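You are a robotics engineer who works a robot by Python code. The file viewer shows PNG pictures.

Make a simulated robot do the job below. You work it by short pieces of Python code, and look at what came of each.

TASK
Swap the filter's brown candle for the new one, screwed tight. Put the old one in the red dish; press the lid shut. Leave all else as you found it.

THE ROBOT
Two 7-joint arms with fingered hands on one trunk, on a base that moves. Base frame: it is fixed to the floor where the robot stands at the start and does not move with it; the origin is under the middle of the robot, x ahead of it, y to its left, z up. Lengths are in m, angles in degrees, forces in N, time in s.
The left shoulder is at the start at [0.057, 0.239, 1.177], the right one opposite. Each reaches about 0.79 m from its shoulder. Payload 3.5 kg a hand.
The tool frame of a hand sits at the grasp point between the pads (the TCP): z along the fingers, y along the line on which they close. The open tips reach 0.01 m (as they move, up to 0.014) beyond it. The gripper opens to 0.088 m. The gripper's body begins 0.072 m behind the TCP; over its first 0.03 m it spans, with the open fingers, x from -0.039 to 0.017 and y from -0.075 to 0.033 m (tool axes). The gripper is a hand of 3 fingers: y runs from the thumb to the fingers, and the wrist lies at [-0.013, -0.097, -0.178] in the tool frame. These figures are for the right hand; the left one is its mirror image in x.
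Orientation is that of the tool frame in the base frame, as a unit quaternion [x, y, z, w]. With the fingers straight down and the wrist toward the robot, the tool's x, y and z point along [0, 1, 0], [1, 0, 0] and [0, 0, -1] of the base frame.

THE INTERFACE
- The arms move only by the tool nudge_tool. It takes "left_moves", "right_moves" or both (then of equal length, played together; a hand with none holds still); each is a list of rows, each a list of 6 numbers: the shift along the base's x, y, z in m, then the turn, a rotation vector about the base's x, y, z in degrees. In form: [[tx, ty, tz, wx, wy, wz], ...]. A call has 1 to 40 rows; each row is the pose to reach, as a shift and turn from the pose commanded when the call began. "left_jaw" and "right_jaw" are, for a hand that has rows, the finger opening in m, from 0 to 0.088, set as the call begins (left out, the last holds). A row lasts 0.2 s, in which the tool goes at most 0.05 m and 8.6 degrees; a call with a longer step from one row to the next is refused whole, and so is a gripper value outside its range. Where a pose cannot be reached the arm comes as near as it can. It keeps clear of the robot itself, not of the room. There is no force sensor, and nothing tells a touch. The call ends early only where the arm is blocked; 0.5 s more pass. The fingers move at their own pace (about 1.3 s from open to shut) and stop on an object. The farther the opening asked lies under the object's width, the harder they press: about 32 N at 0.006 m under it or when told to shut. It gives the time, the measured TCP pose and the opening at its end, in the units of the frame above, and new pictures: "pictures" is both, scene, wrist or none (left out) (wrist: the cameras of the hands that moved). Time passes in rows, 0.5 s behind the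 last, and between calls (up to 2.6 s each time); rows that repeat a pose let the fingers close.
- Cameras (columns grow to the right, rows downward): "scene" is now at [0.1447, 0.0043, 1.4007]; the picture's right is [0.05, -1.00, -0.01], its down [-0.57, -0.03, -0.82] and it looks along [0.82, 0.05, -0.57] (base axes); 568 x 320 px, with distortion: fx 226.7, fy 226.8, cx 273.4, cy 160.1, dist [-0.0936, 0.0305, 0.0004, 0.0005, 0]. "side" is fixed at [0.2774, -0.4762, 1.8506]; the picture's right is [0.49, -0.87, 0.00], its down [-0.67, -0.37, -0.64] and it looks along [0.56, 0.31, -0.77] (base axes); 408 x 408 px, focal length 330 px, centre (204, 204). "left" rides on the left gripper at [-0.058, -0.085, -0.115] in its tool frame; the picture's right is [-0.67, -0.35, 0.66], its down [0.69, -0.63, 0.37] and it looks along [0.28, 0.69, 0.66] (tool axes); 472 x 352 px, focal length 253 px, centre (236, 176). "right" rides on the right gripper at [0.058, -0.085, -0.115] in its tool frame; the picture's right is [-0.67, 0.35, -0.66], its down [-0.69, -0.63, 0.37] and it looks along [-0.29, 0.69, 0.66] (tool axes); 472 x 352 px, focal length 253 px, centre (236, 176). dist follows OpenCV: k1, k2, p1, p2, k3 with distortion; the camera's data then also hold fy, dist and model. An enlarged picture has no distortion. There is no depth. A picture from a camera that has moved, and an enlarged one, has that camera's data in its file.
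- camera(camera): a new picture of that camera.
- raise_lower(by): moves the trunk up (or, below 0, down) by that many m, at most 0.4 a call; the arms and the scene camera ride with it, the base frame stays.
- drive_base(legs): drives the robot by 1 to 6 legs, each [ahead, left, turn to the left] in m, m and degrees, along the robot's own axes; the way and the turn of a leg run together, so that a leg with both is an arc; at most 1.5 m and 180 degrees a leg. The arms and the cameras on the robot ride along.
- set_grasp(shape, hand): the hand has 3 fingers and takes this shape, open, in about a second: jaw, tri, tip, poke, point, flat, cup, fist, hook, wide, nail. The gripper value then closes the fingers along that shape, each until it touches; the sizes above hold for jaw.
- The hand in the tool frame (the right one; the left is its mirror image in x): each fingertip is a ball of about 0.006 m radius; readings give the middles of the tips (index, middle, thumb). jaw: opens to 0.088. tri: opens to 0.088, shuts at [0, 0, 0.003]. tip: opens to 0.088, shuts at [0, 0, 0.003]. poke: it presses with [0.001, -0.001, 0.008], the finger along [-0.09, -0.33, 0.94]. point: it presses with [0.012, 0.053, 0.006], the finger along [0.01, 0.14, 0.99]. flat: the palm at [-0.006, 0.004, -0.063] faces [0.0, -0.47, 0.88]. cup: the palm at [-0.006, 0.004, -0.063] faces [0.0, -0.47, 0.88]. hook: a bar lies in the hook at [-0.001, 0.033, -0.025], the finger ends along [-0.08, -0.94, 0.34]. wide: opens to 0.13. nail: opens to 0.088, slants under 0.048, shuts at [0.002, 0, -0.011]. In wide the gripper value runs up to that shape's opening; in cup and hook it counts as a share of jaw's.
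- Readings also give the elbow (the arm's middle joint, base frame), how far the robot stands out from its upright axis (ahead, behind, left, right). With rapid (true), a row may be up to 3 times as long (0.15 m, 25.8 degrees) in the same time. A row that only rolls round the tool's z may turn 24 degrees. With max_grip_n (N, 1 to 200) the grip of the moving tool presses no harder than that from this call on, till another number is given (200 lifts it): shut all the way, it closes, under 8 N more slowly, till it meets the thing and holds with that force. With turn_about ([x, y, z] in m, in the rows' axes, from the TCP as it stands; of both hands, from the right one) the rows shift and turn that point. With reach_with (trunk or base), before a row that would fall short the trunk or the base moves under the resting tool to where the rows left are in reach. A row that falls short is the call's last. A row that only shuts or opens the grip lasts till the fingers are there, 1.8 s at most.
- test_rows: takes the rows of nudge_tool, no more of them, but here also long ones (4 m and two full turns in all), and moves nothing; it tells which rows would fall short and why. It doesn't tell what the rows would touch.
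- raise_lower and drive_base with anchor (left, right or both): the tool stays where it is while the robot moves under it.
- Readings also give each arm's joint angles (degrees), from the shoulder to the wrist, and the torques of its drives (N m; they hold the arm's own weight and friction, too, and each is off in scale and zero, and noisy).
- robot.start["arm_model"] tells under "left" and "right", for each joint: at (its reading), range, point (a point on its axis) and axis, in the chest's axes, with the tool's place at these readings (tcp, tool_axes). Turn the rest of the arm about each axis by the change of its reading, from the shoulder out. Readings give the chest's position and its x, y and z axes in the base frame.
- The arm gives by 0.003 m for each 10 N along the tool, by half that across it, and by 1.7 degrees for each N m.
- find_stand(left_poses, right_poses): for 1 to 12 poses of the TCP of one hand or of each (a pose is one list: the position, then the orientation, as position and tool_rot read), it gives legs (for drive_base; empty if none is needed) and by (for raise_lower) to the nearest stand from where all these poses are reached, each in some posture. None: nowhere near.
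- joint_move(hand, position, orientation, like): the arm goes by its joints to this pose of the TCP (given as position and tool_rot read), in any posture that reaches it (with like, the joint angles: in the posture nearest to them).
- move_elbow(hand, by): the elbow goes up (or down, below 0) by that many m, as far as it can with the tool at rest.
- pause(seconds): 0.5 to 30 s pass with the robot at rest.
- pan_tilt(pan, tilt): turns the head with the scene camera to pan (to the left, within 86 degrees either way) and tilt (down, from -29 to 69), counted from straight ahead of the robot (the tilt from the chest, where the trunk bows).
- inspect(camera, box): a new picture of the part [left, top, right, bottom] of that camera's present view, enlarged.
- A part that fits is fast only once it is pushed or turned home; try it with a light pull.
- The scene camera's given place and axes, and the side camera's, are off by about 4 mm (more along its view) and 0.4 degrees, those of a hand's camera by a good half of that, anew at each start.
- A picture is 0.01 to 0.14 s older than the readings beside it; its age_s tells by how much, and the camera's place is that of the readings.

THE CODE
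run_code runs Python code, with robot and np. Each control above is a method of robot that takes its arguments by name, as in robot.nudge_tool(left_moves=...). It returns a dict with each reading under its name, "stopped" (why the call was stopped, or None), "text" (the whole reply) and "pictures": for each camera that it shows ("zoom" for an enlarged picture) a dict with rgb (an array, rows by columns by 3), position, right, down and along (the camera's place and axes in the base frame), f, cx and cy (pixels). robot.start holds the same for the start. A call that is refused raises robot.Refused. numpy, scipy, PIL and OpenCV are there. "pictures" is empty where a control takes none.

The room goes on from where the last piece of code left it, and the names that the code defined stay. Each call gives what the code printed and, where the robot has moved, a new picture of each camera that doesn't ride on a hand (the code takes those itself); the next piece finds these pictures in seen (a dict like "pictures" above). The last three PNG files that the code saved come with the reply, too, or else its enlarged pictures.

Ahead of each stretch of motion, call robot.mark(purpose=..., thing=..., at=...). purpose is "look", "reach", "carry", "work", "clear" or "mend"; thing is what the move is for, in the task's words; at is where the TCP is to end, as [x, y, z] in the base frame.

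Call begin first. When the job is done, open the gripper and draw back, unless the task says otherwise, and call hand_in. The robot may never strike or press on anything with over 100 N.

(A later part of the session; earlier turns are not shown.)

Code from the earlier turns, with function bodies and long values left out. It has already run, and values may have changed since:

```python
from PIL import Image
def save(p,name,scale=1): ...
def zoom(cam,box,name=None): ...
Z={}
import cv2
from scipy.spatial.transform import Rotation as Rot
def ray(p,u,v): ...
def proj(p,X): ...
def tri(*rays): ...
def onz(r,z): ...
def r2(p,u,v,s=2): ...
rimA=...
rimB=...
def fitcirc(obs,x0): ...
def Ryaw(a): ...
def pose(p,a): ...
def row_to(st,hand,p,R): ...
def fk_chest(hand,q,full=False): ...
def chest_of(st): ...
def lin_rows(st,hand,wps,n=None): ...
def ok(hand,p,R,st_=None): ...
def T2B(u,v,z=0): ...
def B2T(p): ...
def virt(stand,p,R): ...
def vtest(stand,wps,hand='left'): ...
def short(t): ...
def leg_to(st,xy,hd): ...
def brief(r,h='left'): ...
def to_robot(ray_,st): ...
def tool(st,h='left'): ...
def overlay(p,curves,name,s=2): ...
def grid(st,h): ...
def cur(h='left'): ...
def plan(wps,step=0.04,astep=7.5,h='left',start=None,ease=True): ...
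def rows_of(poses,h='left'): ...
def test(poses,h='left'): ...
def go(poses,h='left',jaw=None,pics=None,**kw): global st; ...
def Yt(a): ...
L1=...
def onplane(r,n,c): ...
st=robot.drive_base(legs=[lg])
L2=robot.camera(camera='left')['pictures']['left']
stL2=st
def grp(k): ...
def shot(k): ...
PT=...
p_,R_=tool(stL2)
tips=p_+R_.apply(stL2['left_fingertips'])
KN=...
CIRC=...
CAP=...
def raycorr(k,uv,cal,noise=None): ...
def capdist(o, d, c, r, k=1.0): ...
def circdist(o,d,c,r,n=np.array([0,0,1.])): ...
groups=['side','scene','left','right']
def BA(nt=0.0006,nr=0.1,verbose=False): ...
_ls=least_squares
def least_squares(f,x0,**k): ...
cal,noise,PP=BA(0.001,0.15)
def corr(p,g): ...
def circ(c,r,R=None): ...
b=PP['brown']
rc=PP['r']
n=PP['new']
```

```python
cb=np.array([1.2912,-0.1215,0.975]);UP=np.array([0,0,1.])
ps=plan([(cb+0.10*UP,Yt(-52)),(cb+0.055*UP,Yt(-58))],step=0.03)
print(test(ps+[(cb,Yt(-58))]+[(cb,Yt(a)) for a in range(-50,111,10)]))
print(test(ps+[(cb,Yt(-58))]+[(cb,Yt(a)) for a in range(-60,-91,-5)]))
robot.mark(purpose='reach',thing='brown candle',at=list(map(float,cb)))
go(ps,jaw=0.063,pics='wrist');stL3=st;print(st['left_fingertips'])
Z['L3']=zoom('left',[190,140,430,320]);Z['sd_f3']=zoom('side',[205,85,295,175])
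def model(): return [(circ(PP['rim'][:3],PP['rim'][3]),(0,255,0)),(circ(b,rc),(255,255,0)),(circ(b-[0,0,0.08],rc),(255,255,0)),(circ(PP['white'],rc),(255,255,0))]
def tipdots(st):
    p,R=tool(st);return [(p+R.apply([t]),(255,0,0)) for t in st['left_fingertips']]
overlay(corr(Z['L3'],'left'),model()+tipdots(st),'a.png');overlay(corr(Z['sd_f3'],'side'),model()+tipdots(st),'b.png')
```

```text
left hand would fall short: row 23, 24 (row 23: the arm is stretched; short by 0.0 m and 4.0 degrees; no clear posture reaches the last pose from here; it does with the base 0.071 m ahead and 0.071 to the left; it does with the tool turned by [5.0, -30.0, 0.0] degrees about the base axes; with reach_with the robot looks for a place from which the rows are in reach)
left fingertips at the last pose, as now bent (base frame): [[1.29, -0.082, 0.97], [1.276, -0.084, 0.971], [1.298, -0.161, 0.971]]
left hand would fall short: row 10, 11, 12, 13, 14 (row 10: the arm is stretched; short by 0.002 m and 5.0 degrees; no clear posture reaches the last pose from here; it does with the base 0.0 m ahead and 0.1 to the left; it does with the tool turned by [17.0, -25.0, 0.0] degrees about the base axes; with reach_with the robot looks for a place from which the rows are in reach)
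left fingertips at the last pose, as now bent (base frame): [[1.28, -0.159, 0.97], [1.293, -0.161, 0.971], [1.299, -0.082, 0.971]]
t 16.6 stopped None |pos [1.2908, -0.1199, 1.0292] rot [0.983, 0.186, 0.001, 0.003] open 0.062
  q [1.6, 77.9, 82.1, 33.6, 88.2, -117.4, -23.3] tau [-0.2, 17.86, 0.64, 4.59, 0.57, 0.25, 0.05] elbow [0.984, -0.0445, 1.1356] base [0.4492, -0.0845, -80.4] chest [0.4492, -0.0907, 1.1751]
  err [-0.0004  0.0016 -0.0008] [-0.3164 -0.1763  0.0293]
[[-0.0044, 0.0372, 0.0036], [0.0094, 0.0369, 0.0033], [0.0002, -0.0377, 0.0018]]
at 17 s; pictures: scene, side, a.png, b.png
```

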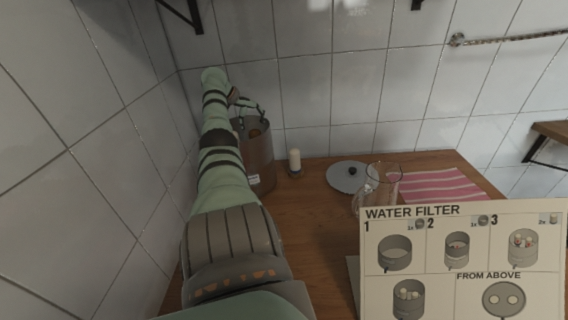

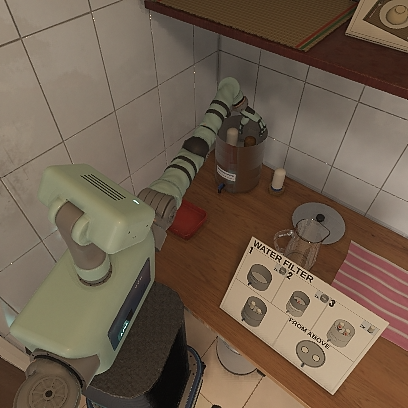

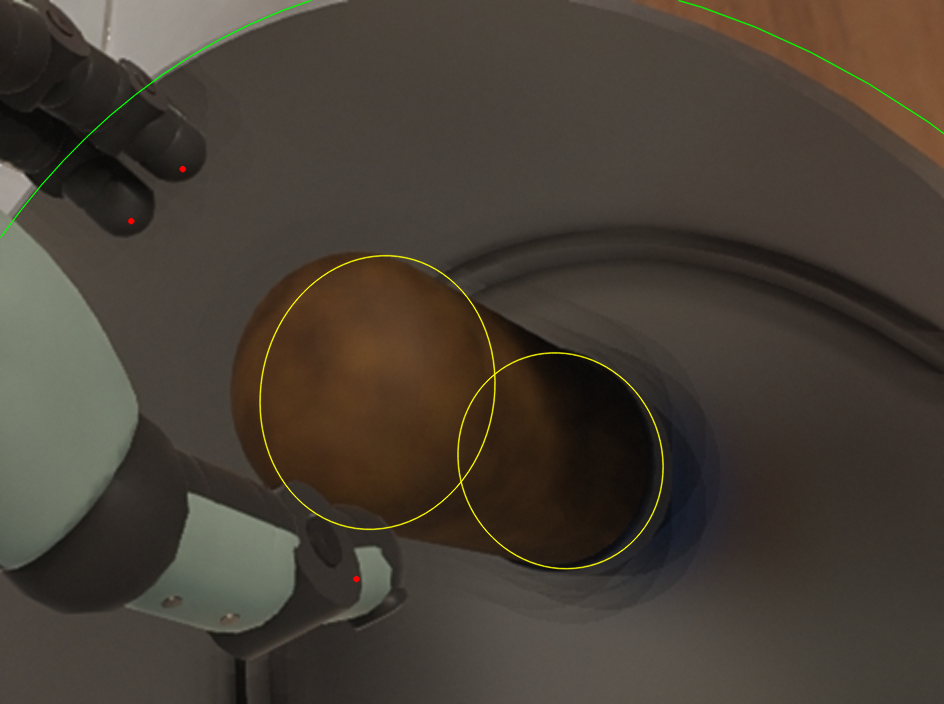

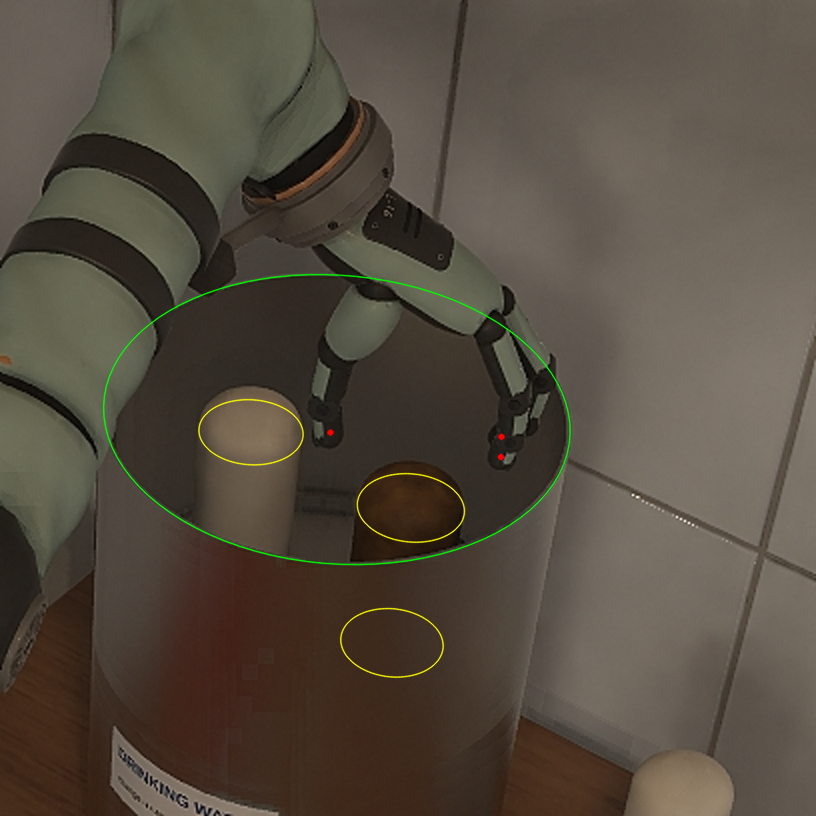

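```python
Z['L3w']=zoom('left',[170,110,472,352],'a.png')
save(Z['L3'],'b.png',2)
```

```text
at 17 s; pictures: a.png, b.png
```

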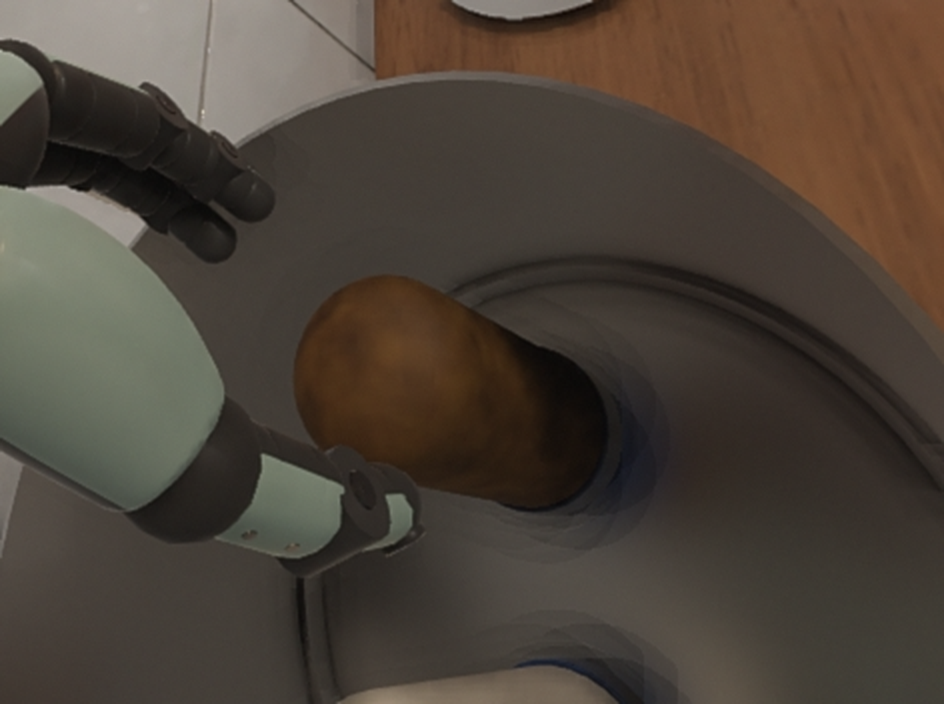

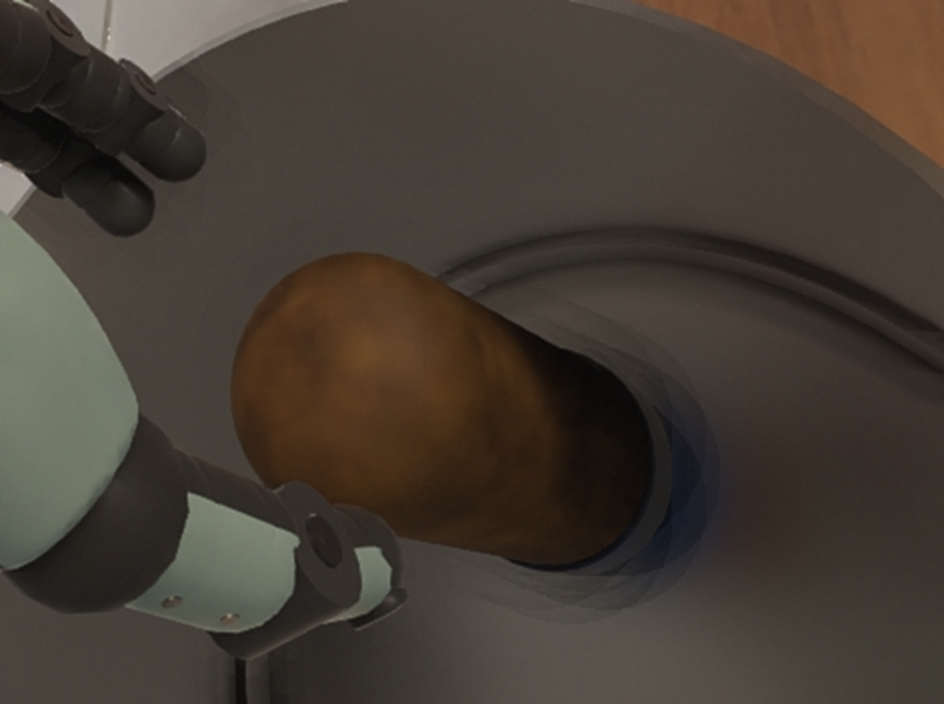

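```python
CIRC['rim']['L3w']=[(131,245),(240,141),(310,103),(380,80),(470,71),(560,82),(640,104),(720,144),(800,196),(870,256),(940,330),(12,505),(2,552)]
CAP['brown']['L3']=[(231,390),(248,322),(295,272),(360,252),(415,267),(480,303),(540,339),(250,460),(430,542),(490,553)]
p_,R_=tool(stL3);t3=p_+R_.apply(stL3['left_fingertips'])
KN+=[(t3[2],'sd_f3',(328,433)),(t3[0],'sd_f3',(502,456))]
cal,noise,PP=BA(0.001,0.15)
for g in groups: print(g,cal[g][:3],np.degrees(cal[g][3:]))
for s,n in noise.items(): print('  n',np.array(s),n[:3],np.degrees(n[3:]))
for k in ('rim','lid','knob','brown','white','new','r','k'): print(k,PP[k])
b=PP['brown'];rc=PP['r']
overlay(corr(Z['L3w'],'left'),model()+tipdots(st),'a.png')
```

```text
rms 0.43284531910377555 2.1000156928906875 2
side [-0.0003  0.0004 -0.0014] [ 0.0337  0.0197 -0.2862]
scene [-0.0004  0.0027 -0.0002] [-0.0849  0.4282  0.4996]
left [-0.0002  0.0002  0.0012] [-0.2141 -0.0159 -0.0032]
right [ 0.0004  0.0001 -0.0002] [-0.0112  0.0899  0.0383]
  n [0.1447 0.0043 1.4007] [ 0.0001  0.     -0.    ] [0.0041 0.0435 0.0251]
  n [ 0.3613 -0.1643  1.2646] [ 0.0001  0.     -0.    ] [-0.0057  0.0459  0.0195]
  n [ 0.364  -0.1363  1.3994] [-0.0001  0.     -0.0001] [0.0063 0.0148 0.0093]
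  n [ 0.5473 -0.1459  1.3968] [-0.      0.0003  0.0001] [-0.026   0.0203  0.0574]
  n [ 0.9654 -0.0861  1.2419] [-0.0004 -0.0003  0.0002] [-0.0264 -0.0311 -0.0322]
  n [ 1.1441 -0.0952  1.2424] [-0.0007  0.0006  0.0013] [-0.034  -0.048   0.0324]
  n [ 1.2045 -0.0645  1.1442] [ 0.001  -0.0002 -0.0014] [-0.0488  0.071  -0.0018]
rim [ 1.2977 -0.0788  1.0221  0.1036]
lid [ 1.2197 -0.4879  0.7652  0.1065]
knob [ 1.2197 -0.4878  0.8006]
brown [ 1.292  -0.1217  0.9899]
white [ 1.305  -0.0354  0.99  ]
new [ 1.3109 -0.2679  0.8644]
r 0.02389751413291304
k 0.763827294429814
at 17 s; pictures: a.png
```

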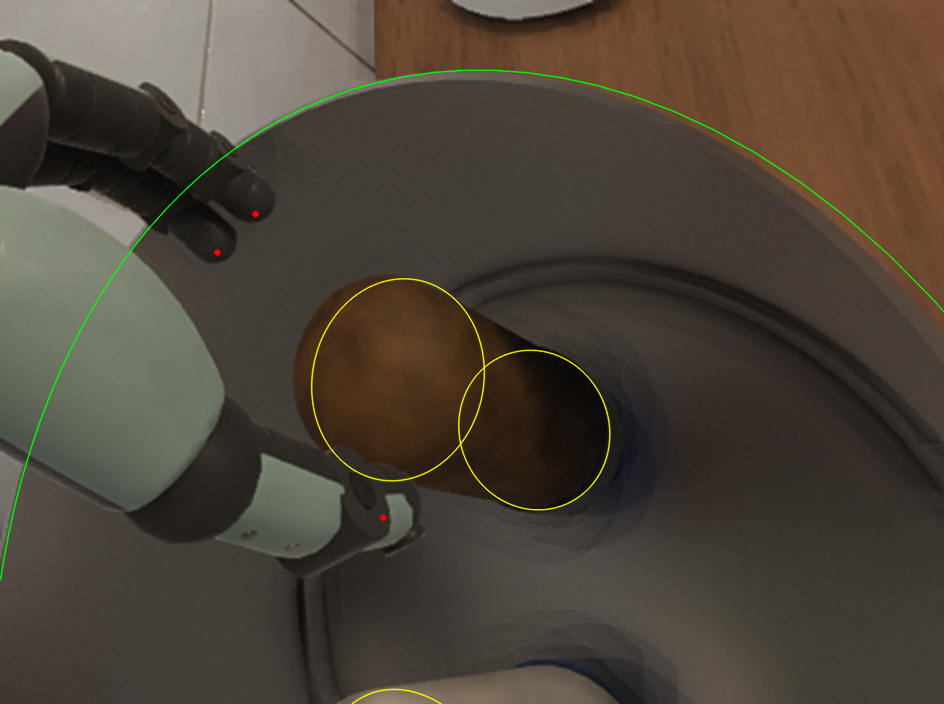

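```python
cb=np.array([1.292,-0.122,0.975])
robot.mark(purpose='reach',thing='brown candle',at=list(map(float,cb)))
go(plan([(cb,Yt(-58))],step=0.018))
go([(cb,Yt(-58))],jaw=0.0);print(st['left_fingertips']);stG=st
Z['L4']=zoom('left',[150,110,452,352],'a.png');Z['sd_f4']=zoom('side',[195,95,305,205],'b.png')
```

```text
t 18.0 stopped None |pos [1.2933, -0.1208, 0.9734] rot [0.983, 0.186, 0.001, 0.002] open 0.062
  q [2.1, 73.2, 80.1, 32.0, 84.6, -109.8, -30.9] tau [0.33, 18.05, 1.09, 4.62, 0.56, 0.26, -0.01] elbow [0.9844, -0.0431, 1.1112] base [0.4492, -0.0845, -80.4] chest [0.4493, -0.0907, 1.1751]
  err [ 0.0013  0.0012 -0.0016] [-0.2038 -0.1551  0.0293]
t 19.3 stopped None |pos [1.293, -0.1208, 0.9736] rot [0.983, 0.186, 0.001, 0.002] open 0.0398
  q [2.1, 73.2, 80.2, 32.1, 84.7, -109.8, -30.9] tau [-0.18, 18.08, 1.38, 4.99, 0.61, 0.37, 0.01] elbow [0.9844, -0.0431, 1.1112] base [0.4492, -0.0845, -80.4] chest [0.4492, -0.0909, 1.1751]
  err [ 0.001   0.0012 -0.0014] [-0.2038 -0.1551  0.0293]
[[-0.0053, 0.026, 0.003], [0.0091, 0.0255, 0.0027], [0.0001, -0.0265, 0.0016]]
at 19 s; pictures: scene, side, a.png, b.png
```

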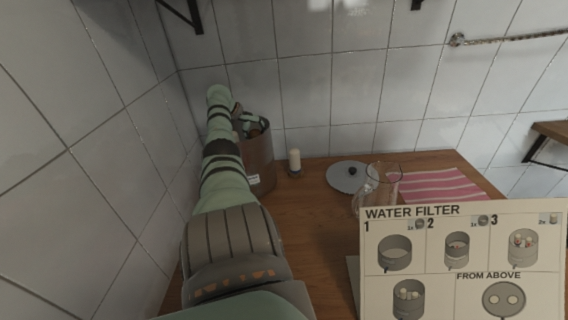

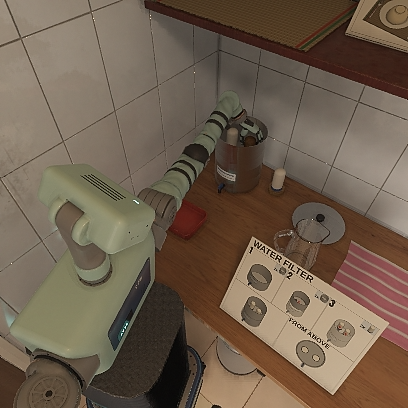

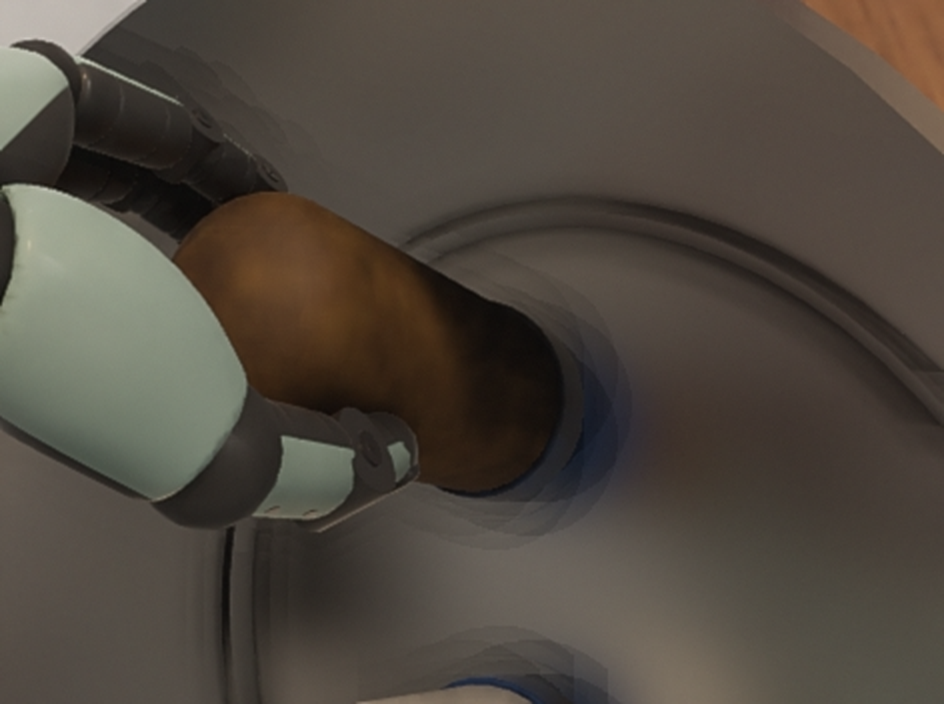

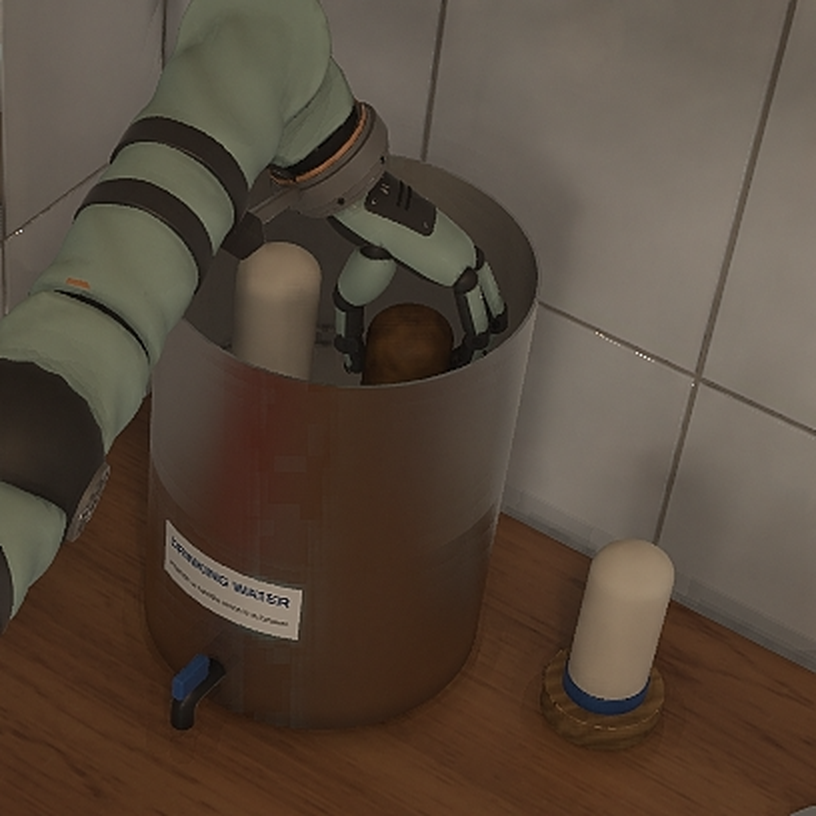

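```python
robot.mark(purpose='work',thing='brown candle',at=list(map(float,cb)))
go([(cb-0.001*UP*min(i,2),Yt(-58+a)) for i,a in enumerate((3,7,11,15,20,25))]);print(st['left_fingertips'])
Z['L5']=zoom('left',[150,110,452,352],'a.png');Z['sd_f5']=zoom('side',[195,95,305,205],'b.png')
```

```text
t 21.0 stopped None |pos [1.2944, -0.1223, 0.9749] rot [0.919, 0.395, 0.002, 0.002] open 0.0326
  q [-1.8, 61.0, 78.1, 58.7, 75.2, -103.7, -1.0] tau [0.01, 14.74, 0.78, 3.34, 0.2, -0.11, 0.02] elbow [0.9622, -0.0268, 1.0501] base [0.4492, -0.0845, -80.4] chest [0.4491, -0.0909, 1.1726]
  err [ 0.0024 -0.0003  0.0019] [-0.1203 -0.3008  0.1175]
[[-0.0053, 0.026, 0.003], [0.0102, 0.0258, 0.0034], [-0.0013, -0.0275, 0.0038]]
at 21 s; pictures: scene, side, a.png, b.png
```

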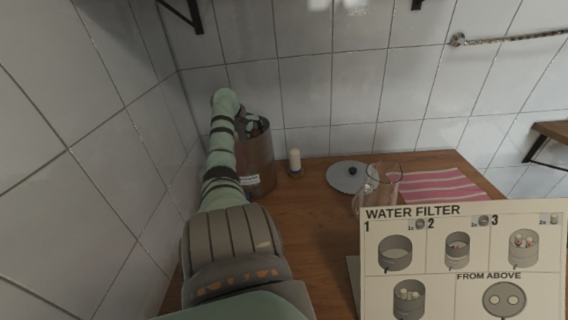

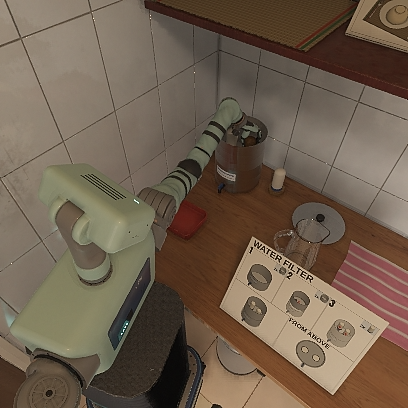

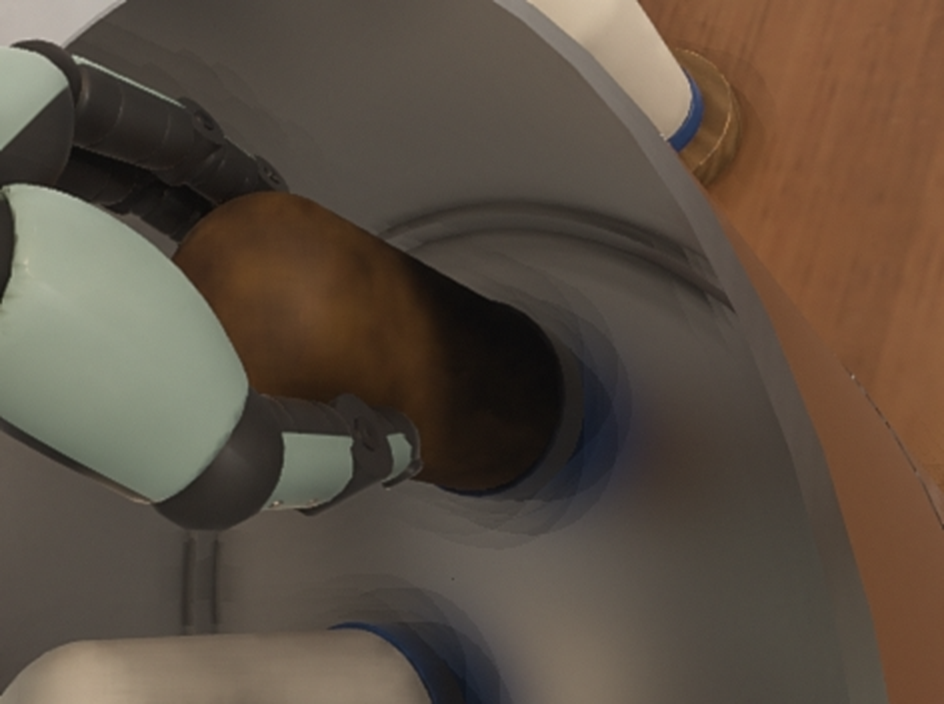

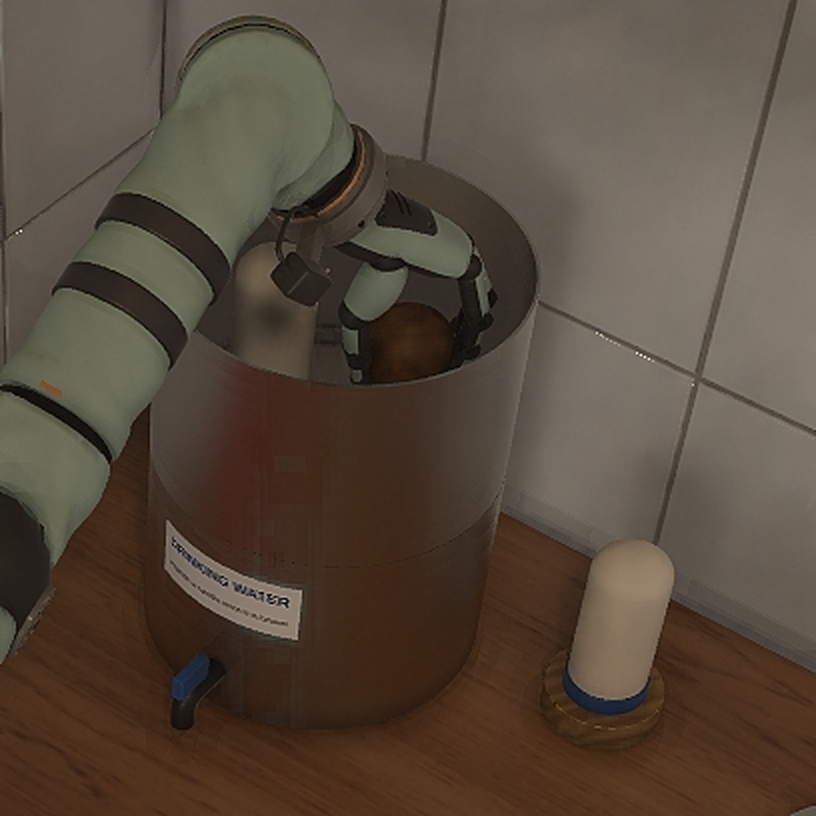

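```python
def unwrap(p,c,r,zs,angs,g='left'):
    q=corr(p,g);A,Zz=np.meshgrid(np.radians(angs),zs)
    X=np.stack([c[0]+r*np.cos(A),c[1]+r*np.sin(A),Zz],-1).reshape(-1,3)
    uv=proj(q,X).astype('float32')
    im=cv2.remap(np.ascontiguousarray(p['rgb']).astype('uint8'),uv[:,0].reshape(A.shape),uv[:,1].reshape(A.shape),cv2.INTER_LINEAR)
    return im
def enh(im,s=25):
    g=im[...,0].astype('float32');h=cv2.GaussianBlur(g,(0,0),2)/(cv2.GaussianBlur(g,(0,0),s)+1e-3)
    return np.clip(128+(h-1)*900,0,255).astype('uint8')
ims=[enh(Z[k]['rgb'][85:260,70:300],12) for k in ('L4','L5')]
Image.fromarray(np.hstack(ims)).resize((1380,525),Image.LANCZOS).save('a.png')
overlay(corr(Z['L5'],'left'),model()+[(circ(PP['white']-[0,0,0.08],rc),(255,255,0))],'b.png')
d=np.abs(Z['sd_f4']['rgb'].astype(int)-Z['sd_f5']['rgb'].astype(int)).sum(2)
Image.fromarray(np.clip(d*4,0,255).astype('uint8')).resize((816,816)).save('c.png')
```

```text
at 21 s; pictures: a.png, b.png, c.png
```

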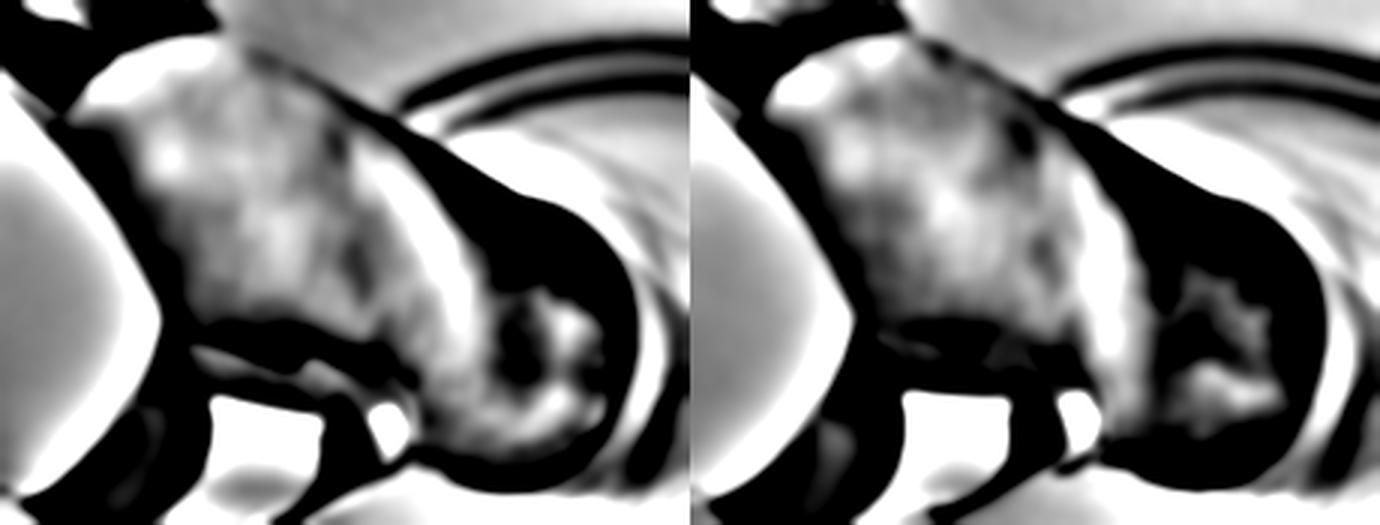

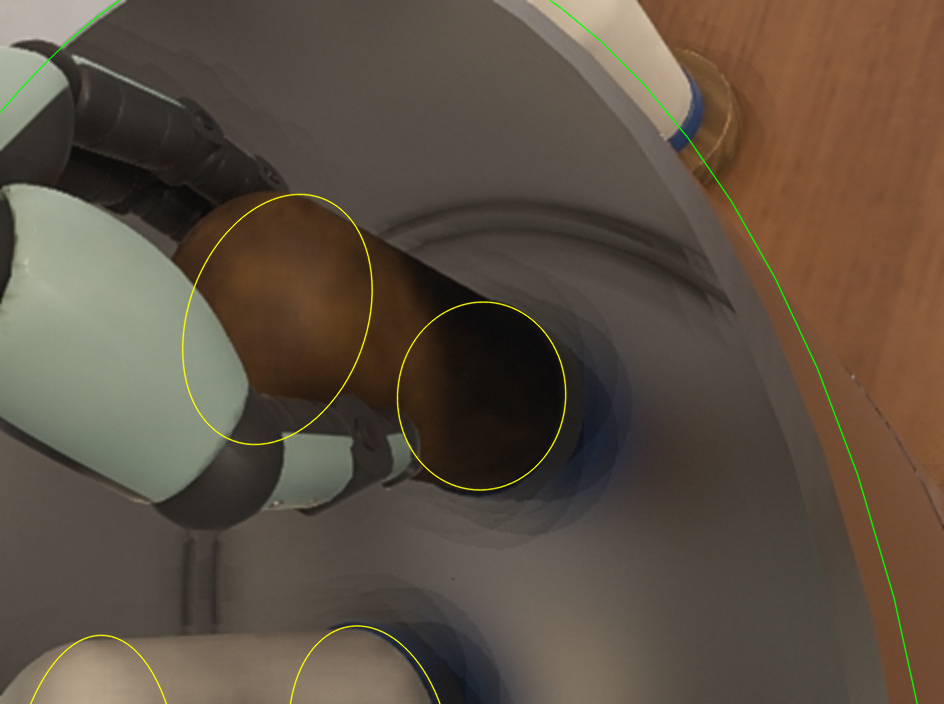

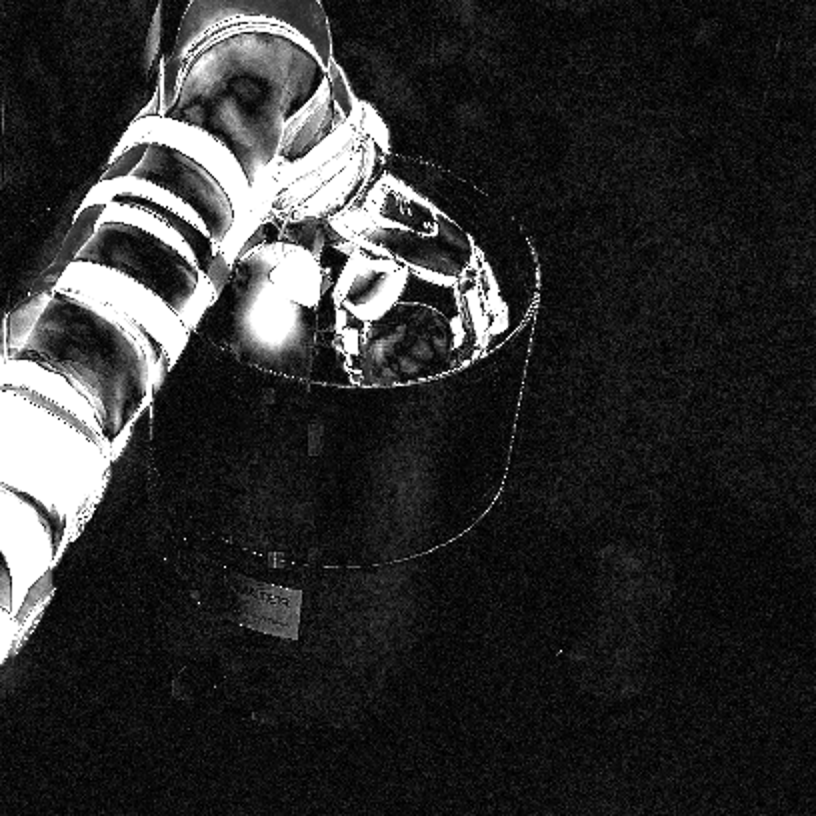

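```python
angs=np.linspace(-33,87,16)[1:]
ps=[(cb+UP*(-0.001+0.002*i/14),Yt(a)) for i,a in enumerate(angs)]
print(test(ps))
go(ps);print(st['left_fingertips'])
Z['L6']=zoom('left',[150,110,452,352],'a.png');Z['sd_f6']=zoom('side',[195,95,305,205],'b.png');Z['sc_f6']=zoom('scene',[205,80,320,205],'c.png');stL6=st
```

```text
every row is in reach
left fingertips at the last pose, as now bent (base frame): [[1.303, -0.097, 0.972], [1.289, -0.094, 0.972], [1.287, -0.148, 0.972]]
t 24.4 stopped None |pos [1.2932, -0.121, 0.9736] rot [0.115, 0.993, 0.004, 0.002] open 0.0324
  q [35.3, 65.4, 64.3, 37.4, 3.6, -127.2, 122.1] tau [3.91, 15.25, -1.38, 3.59, -0.51, -0.48, -0.09] elbow [0.9791, -0.162, 1.0959] base [0.4491, -0.0845, -80.4] chest [0.4507, -0.0921, 1.1725]
  err [ 0.0012  0.001  -0.0024] [ 0.4282 -0.2819  0.3879]
[[-0.0054, 0.0245, 0.0041], [0.0096, 0.0249, 0.0028], [0.0015, -0.0269, 0.0018]]
at 24 s; pictures: scene, side, a.png, b.png, c.png
```

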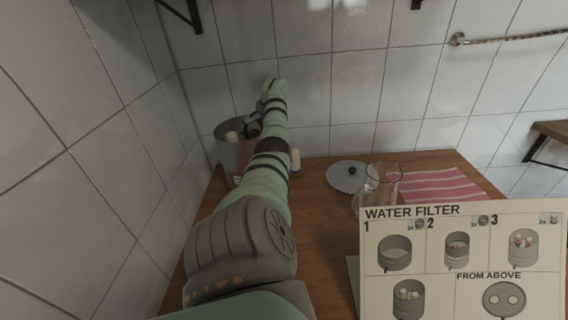

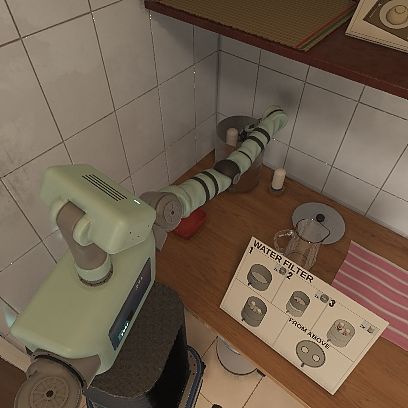

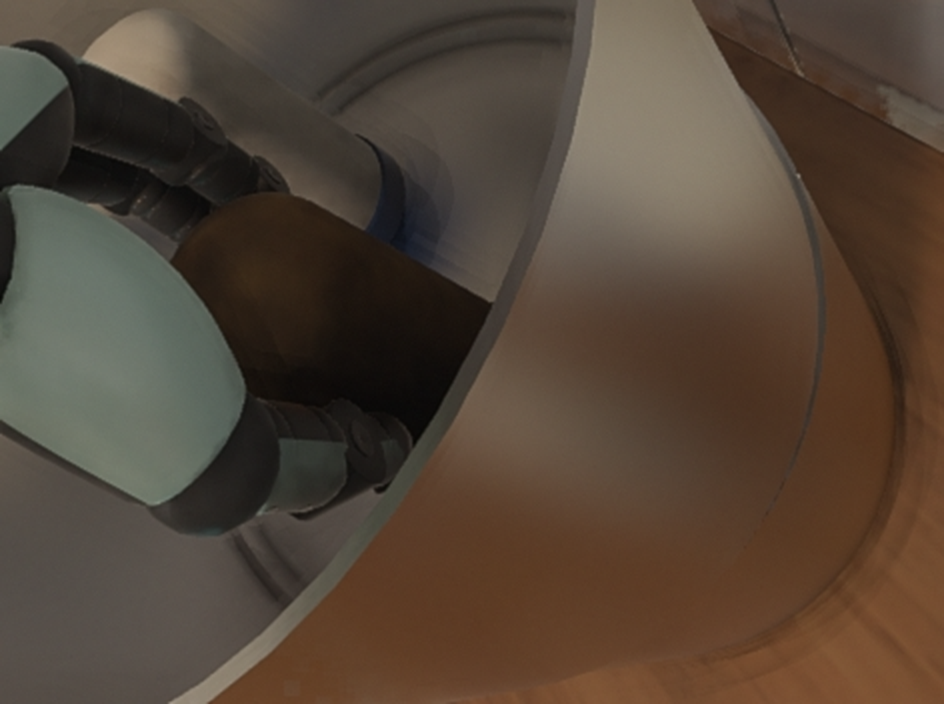

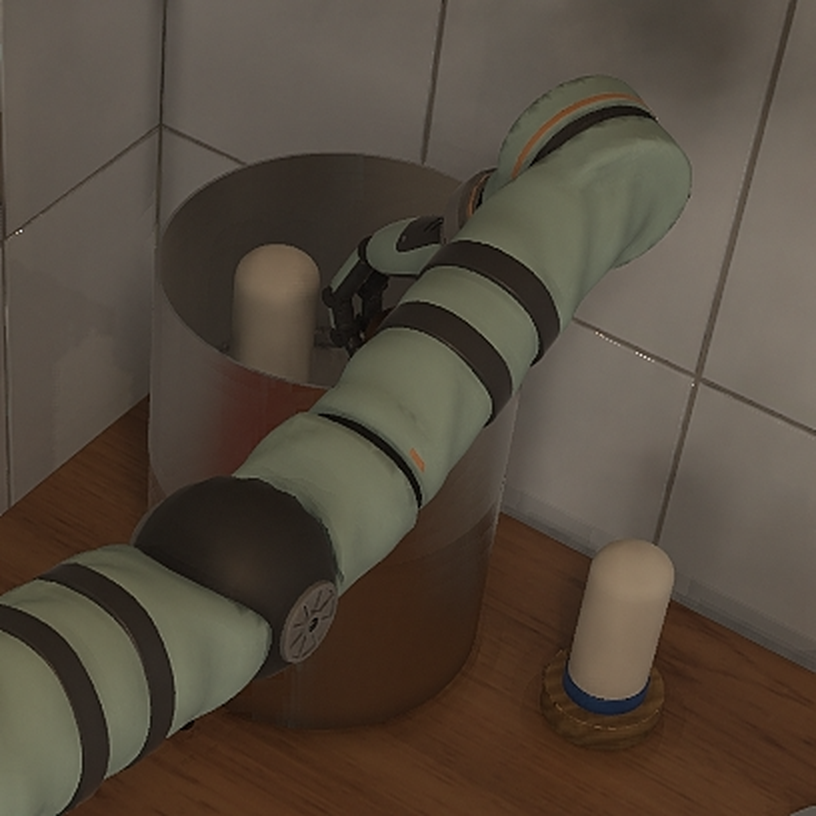

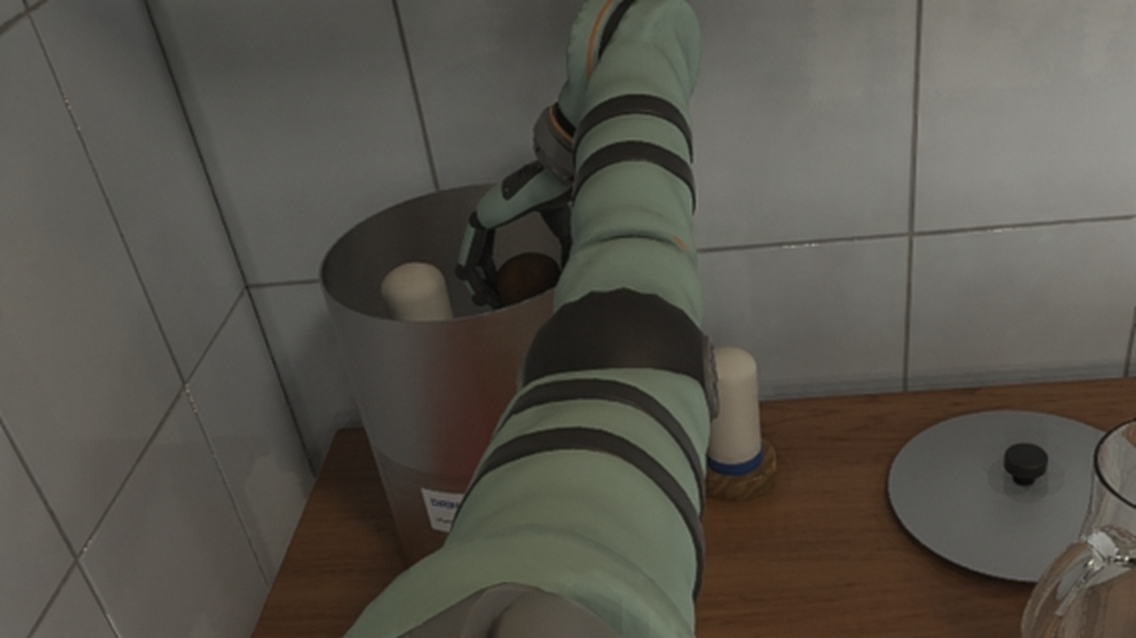

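```python
def turn(c,a0,a1,step=8.0,dz=0.0,hold=0):
    n=int(np.ceil(abs(a1-a0)/step))
    w=np.r_[0.5,np.ones(n-1),0.5];t=np.cumsum(w)/w.sum()
    return [(c,Yt(a0))]*hold+[(c+UP*dz*x,Yt(a0+(a1-a0)*x)) for x in t]
cb=np.array([1.2915,-0.1225,0.976])
robot.mark(purpose='work',thing='brown candle',at=list(map(float,cb)))
go([cur()],jaw=0.061)
go(turn(cb,87,-58,8.4))
Z['L7']=zoom('left',[150,110,452,352],'a.png');Z['sd_f7']=zoom('side',[195,95,305,205],'b.png');stL7=st
overlay(corr(Z['L7'],'left'),model()+[(circ(PP['white']-[0,0,0.08],rc),(255,255,0))],'a.png')
```

```text
t 25.7 stopped None |pos [1.2912, -0.1208, 0.9751] rot [0.117, 0.993, 0.003, -0.001] open 0.0612
  q [35.3, 65.3, 64.4, 37.5, 3.7, -127.3, 122.0] tau [4.42, 15.96, -1.27, 4.75, -0.28, 0.0, 0.04] elbow [0.9777, -0.1628, 1.0934] base [0.4491, -0.0845, -80.4] chest [0.4502, -0.092, 1.1742]
  err [-0.0008  0.0012 -0.0009] [0.355  0.0731 0.1602]
t 29.8 stopped None |pos [1.2918, -0.1232, 0.9745] rot [0.982, 0.188, -0.001, 0.003] open 0.0609
  q [1.5, 72.6, 79.6, 33.5, 86.0, -110.1, -29.7] tau [-0.2, 17.52, 0.7, 5.08, 0.48, 0.27, 0.07] elbow [0.9821, -0.0407, 1.1089] base [0.4492, -0.0845, -80.4] chest [0.4501, -0.0909, 1.1741]
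  err [ 0.0003 -0.0007 -0.0015] [-0.3591  0.0488  0.2758]
at 30 s; pictures: scene, side, b.png, a.png
```

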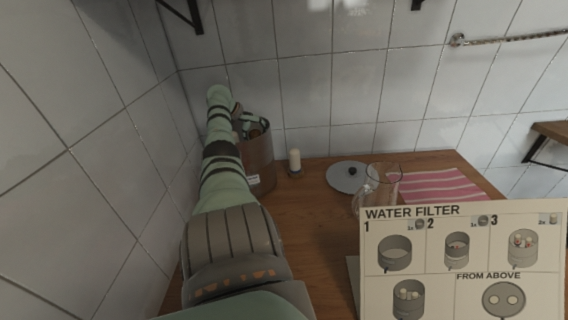

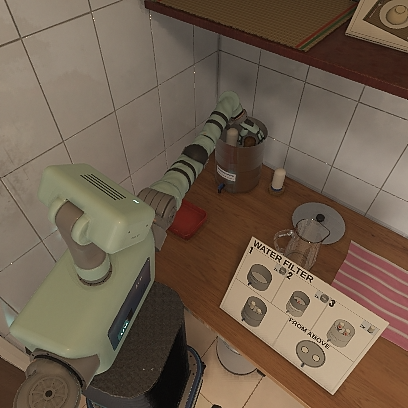

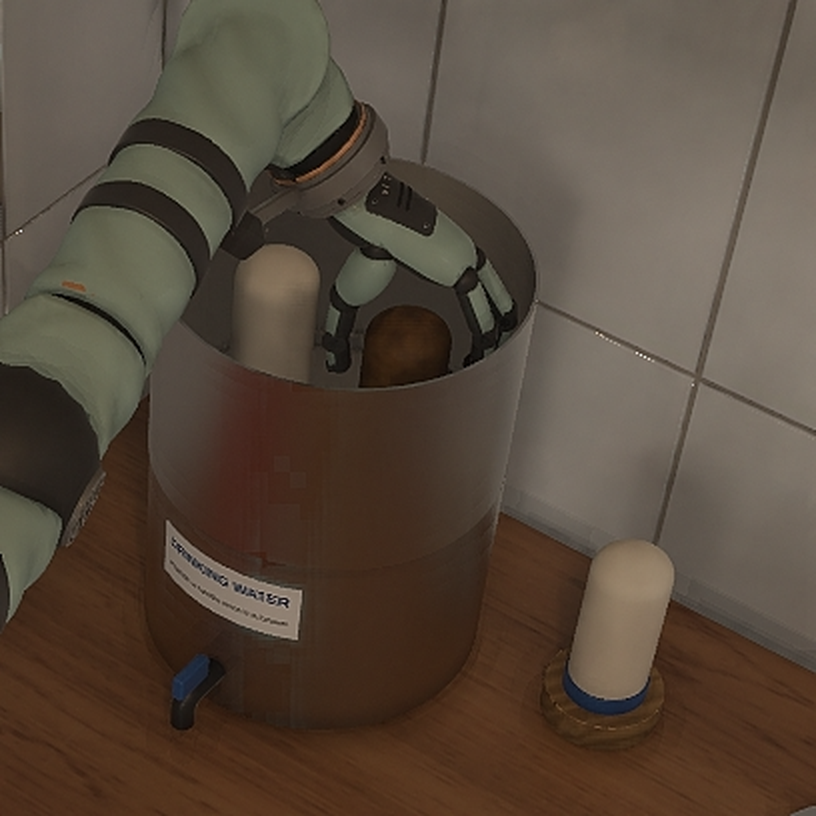

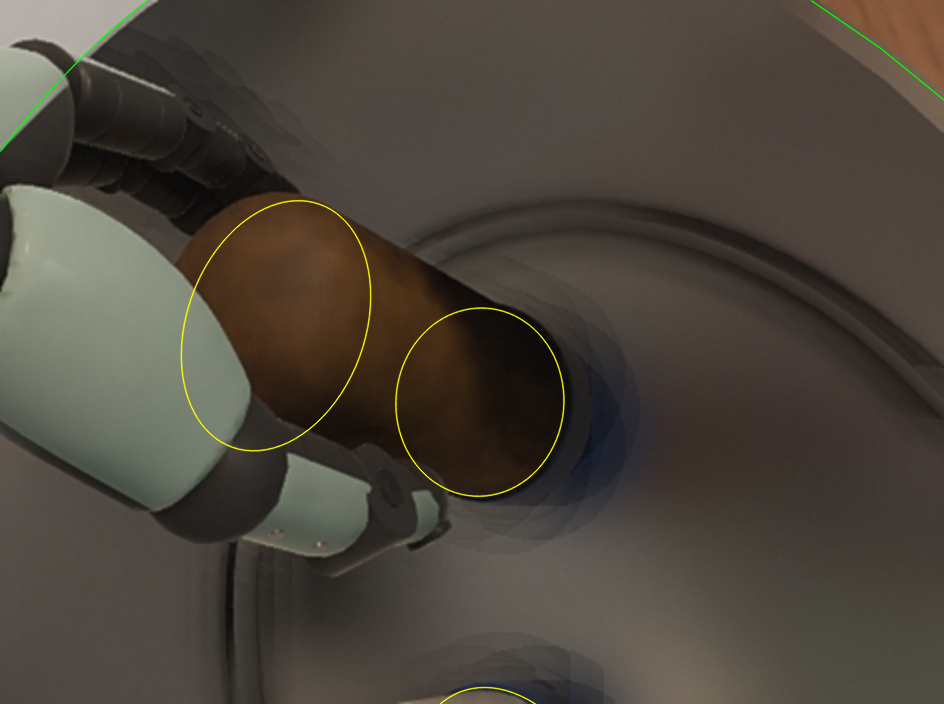

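```python
cb=np.array([1.2913,-0.122,0.976])
go([(cb,Yt(-58))],jaw=0.0)
Z['L8']=zoom('left',[150,110,452,352])
go(turn(cb,-58,87,8.0,dz=0.002));print(st['left_fingertips'])
Z['L9']=zoom('left',[150,110,452,352],'a.png');Z['sd_f9']=zoom('side',[195,95,305,205],'b.png');Z['sc_f9']=zoom('scene',[205,80,320,205],'c.png');stL9=st
```

```text
t 31.1 stopped None |pos [1.291, -0.1211, 0.9744] rot [0.983, 0.186, -0.002, 0.002] open 0.0389
  q [1.3, 72.5, 79.7, 33.6, 86.1, -110.4, -29.7] tau [-0.25, 18.3, 1.0, 5.27, 0.14, 0.12, 0.06] elbow [0.9837, -0.0397, 1.1072] base [0.4492, -0.0845, -80.4] chest [0.4499, -0.0908, 1.1741]
  err [-0.0003  0.0009 -0.0016] [-0.2676  0.1826  0.0293]
t 35.5 stopped None |pos [1.2922, -0.1221, 0.9759] rot [0.118, 0.993, 0.004, -0.002] open 0.0318
  q [34.9, 65.6, 63.2, 37.5, 5.5, -128.1, 122.5] tau [5.18, 16.74, -2.22, 4.94, -0.4, -0.16, -0.05] elbow [0.9791, -0.1613, 1.0954] base [0.4492, -0.0845, -80.4] chest [0.4501, -0.0902, 1.1735]
  err [ 0.0009 -0.0001 -0.0021] [0.4823 0.1733 0.0464]
[[-0.0052, 0.0258, 0.0033], [0.0094, 0.025, 0.0043], [0.0007, -0.0267, 0.0035]]
at 35 s; pictures: scene, side, a.png, b.png, c.png
```

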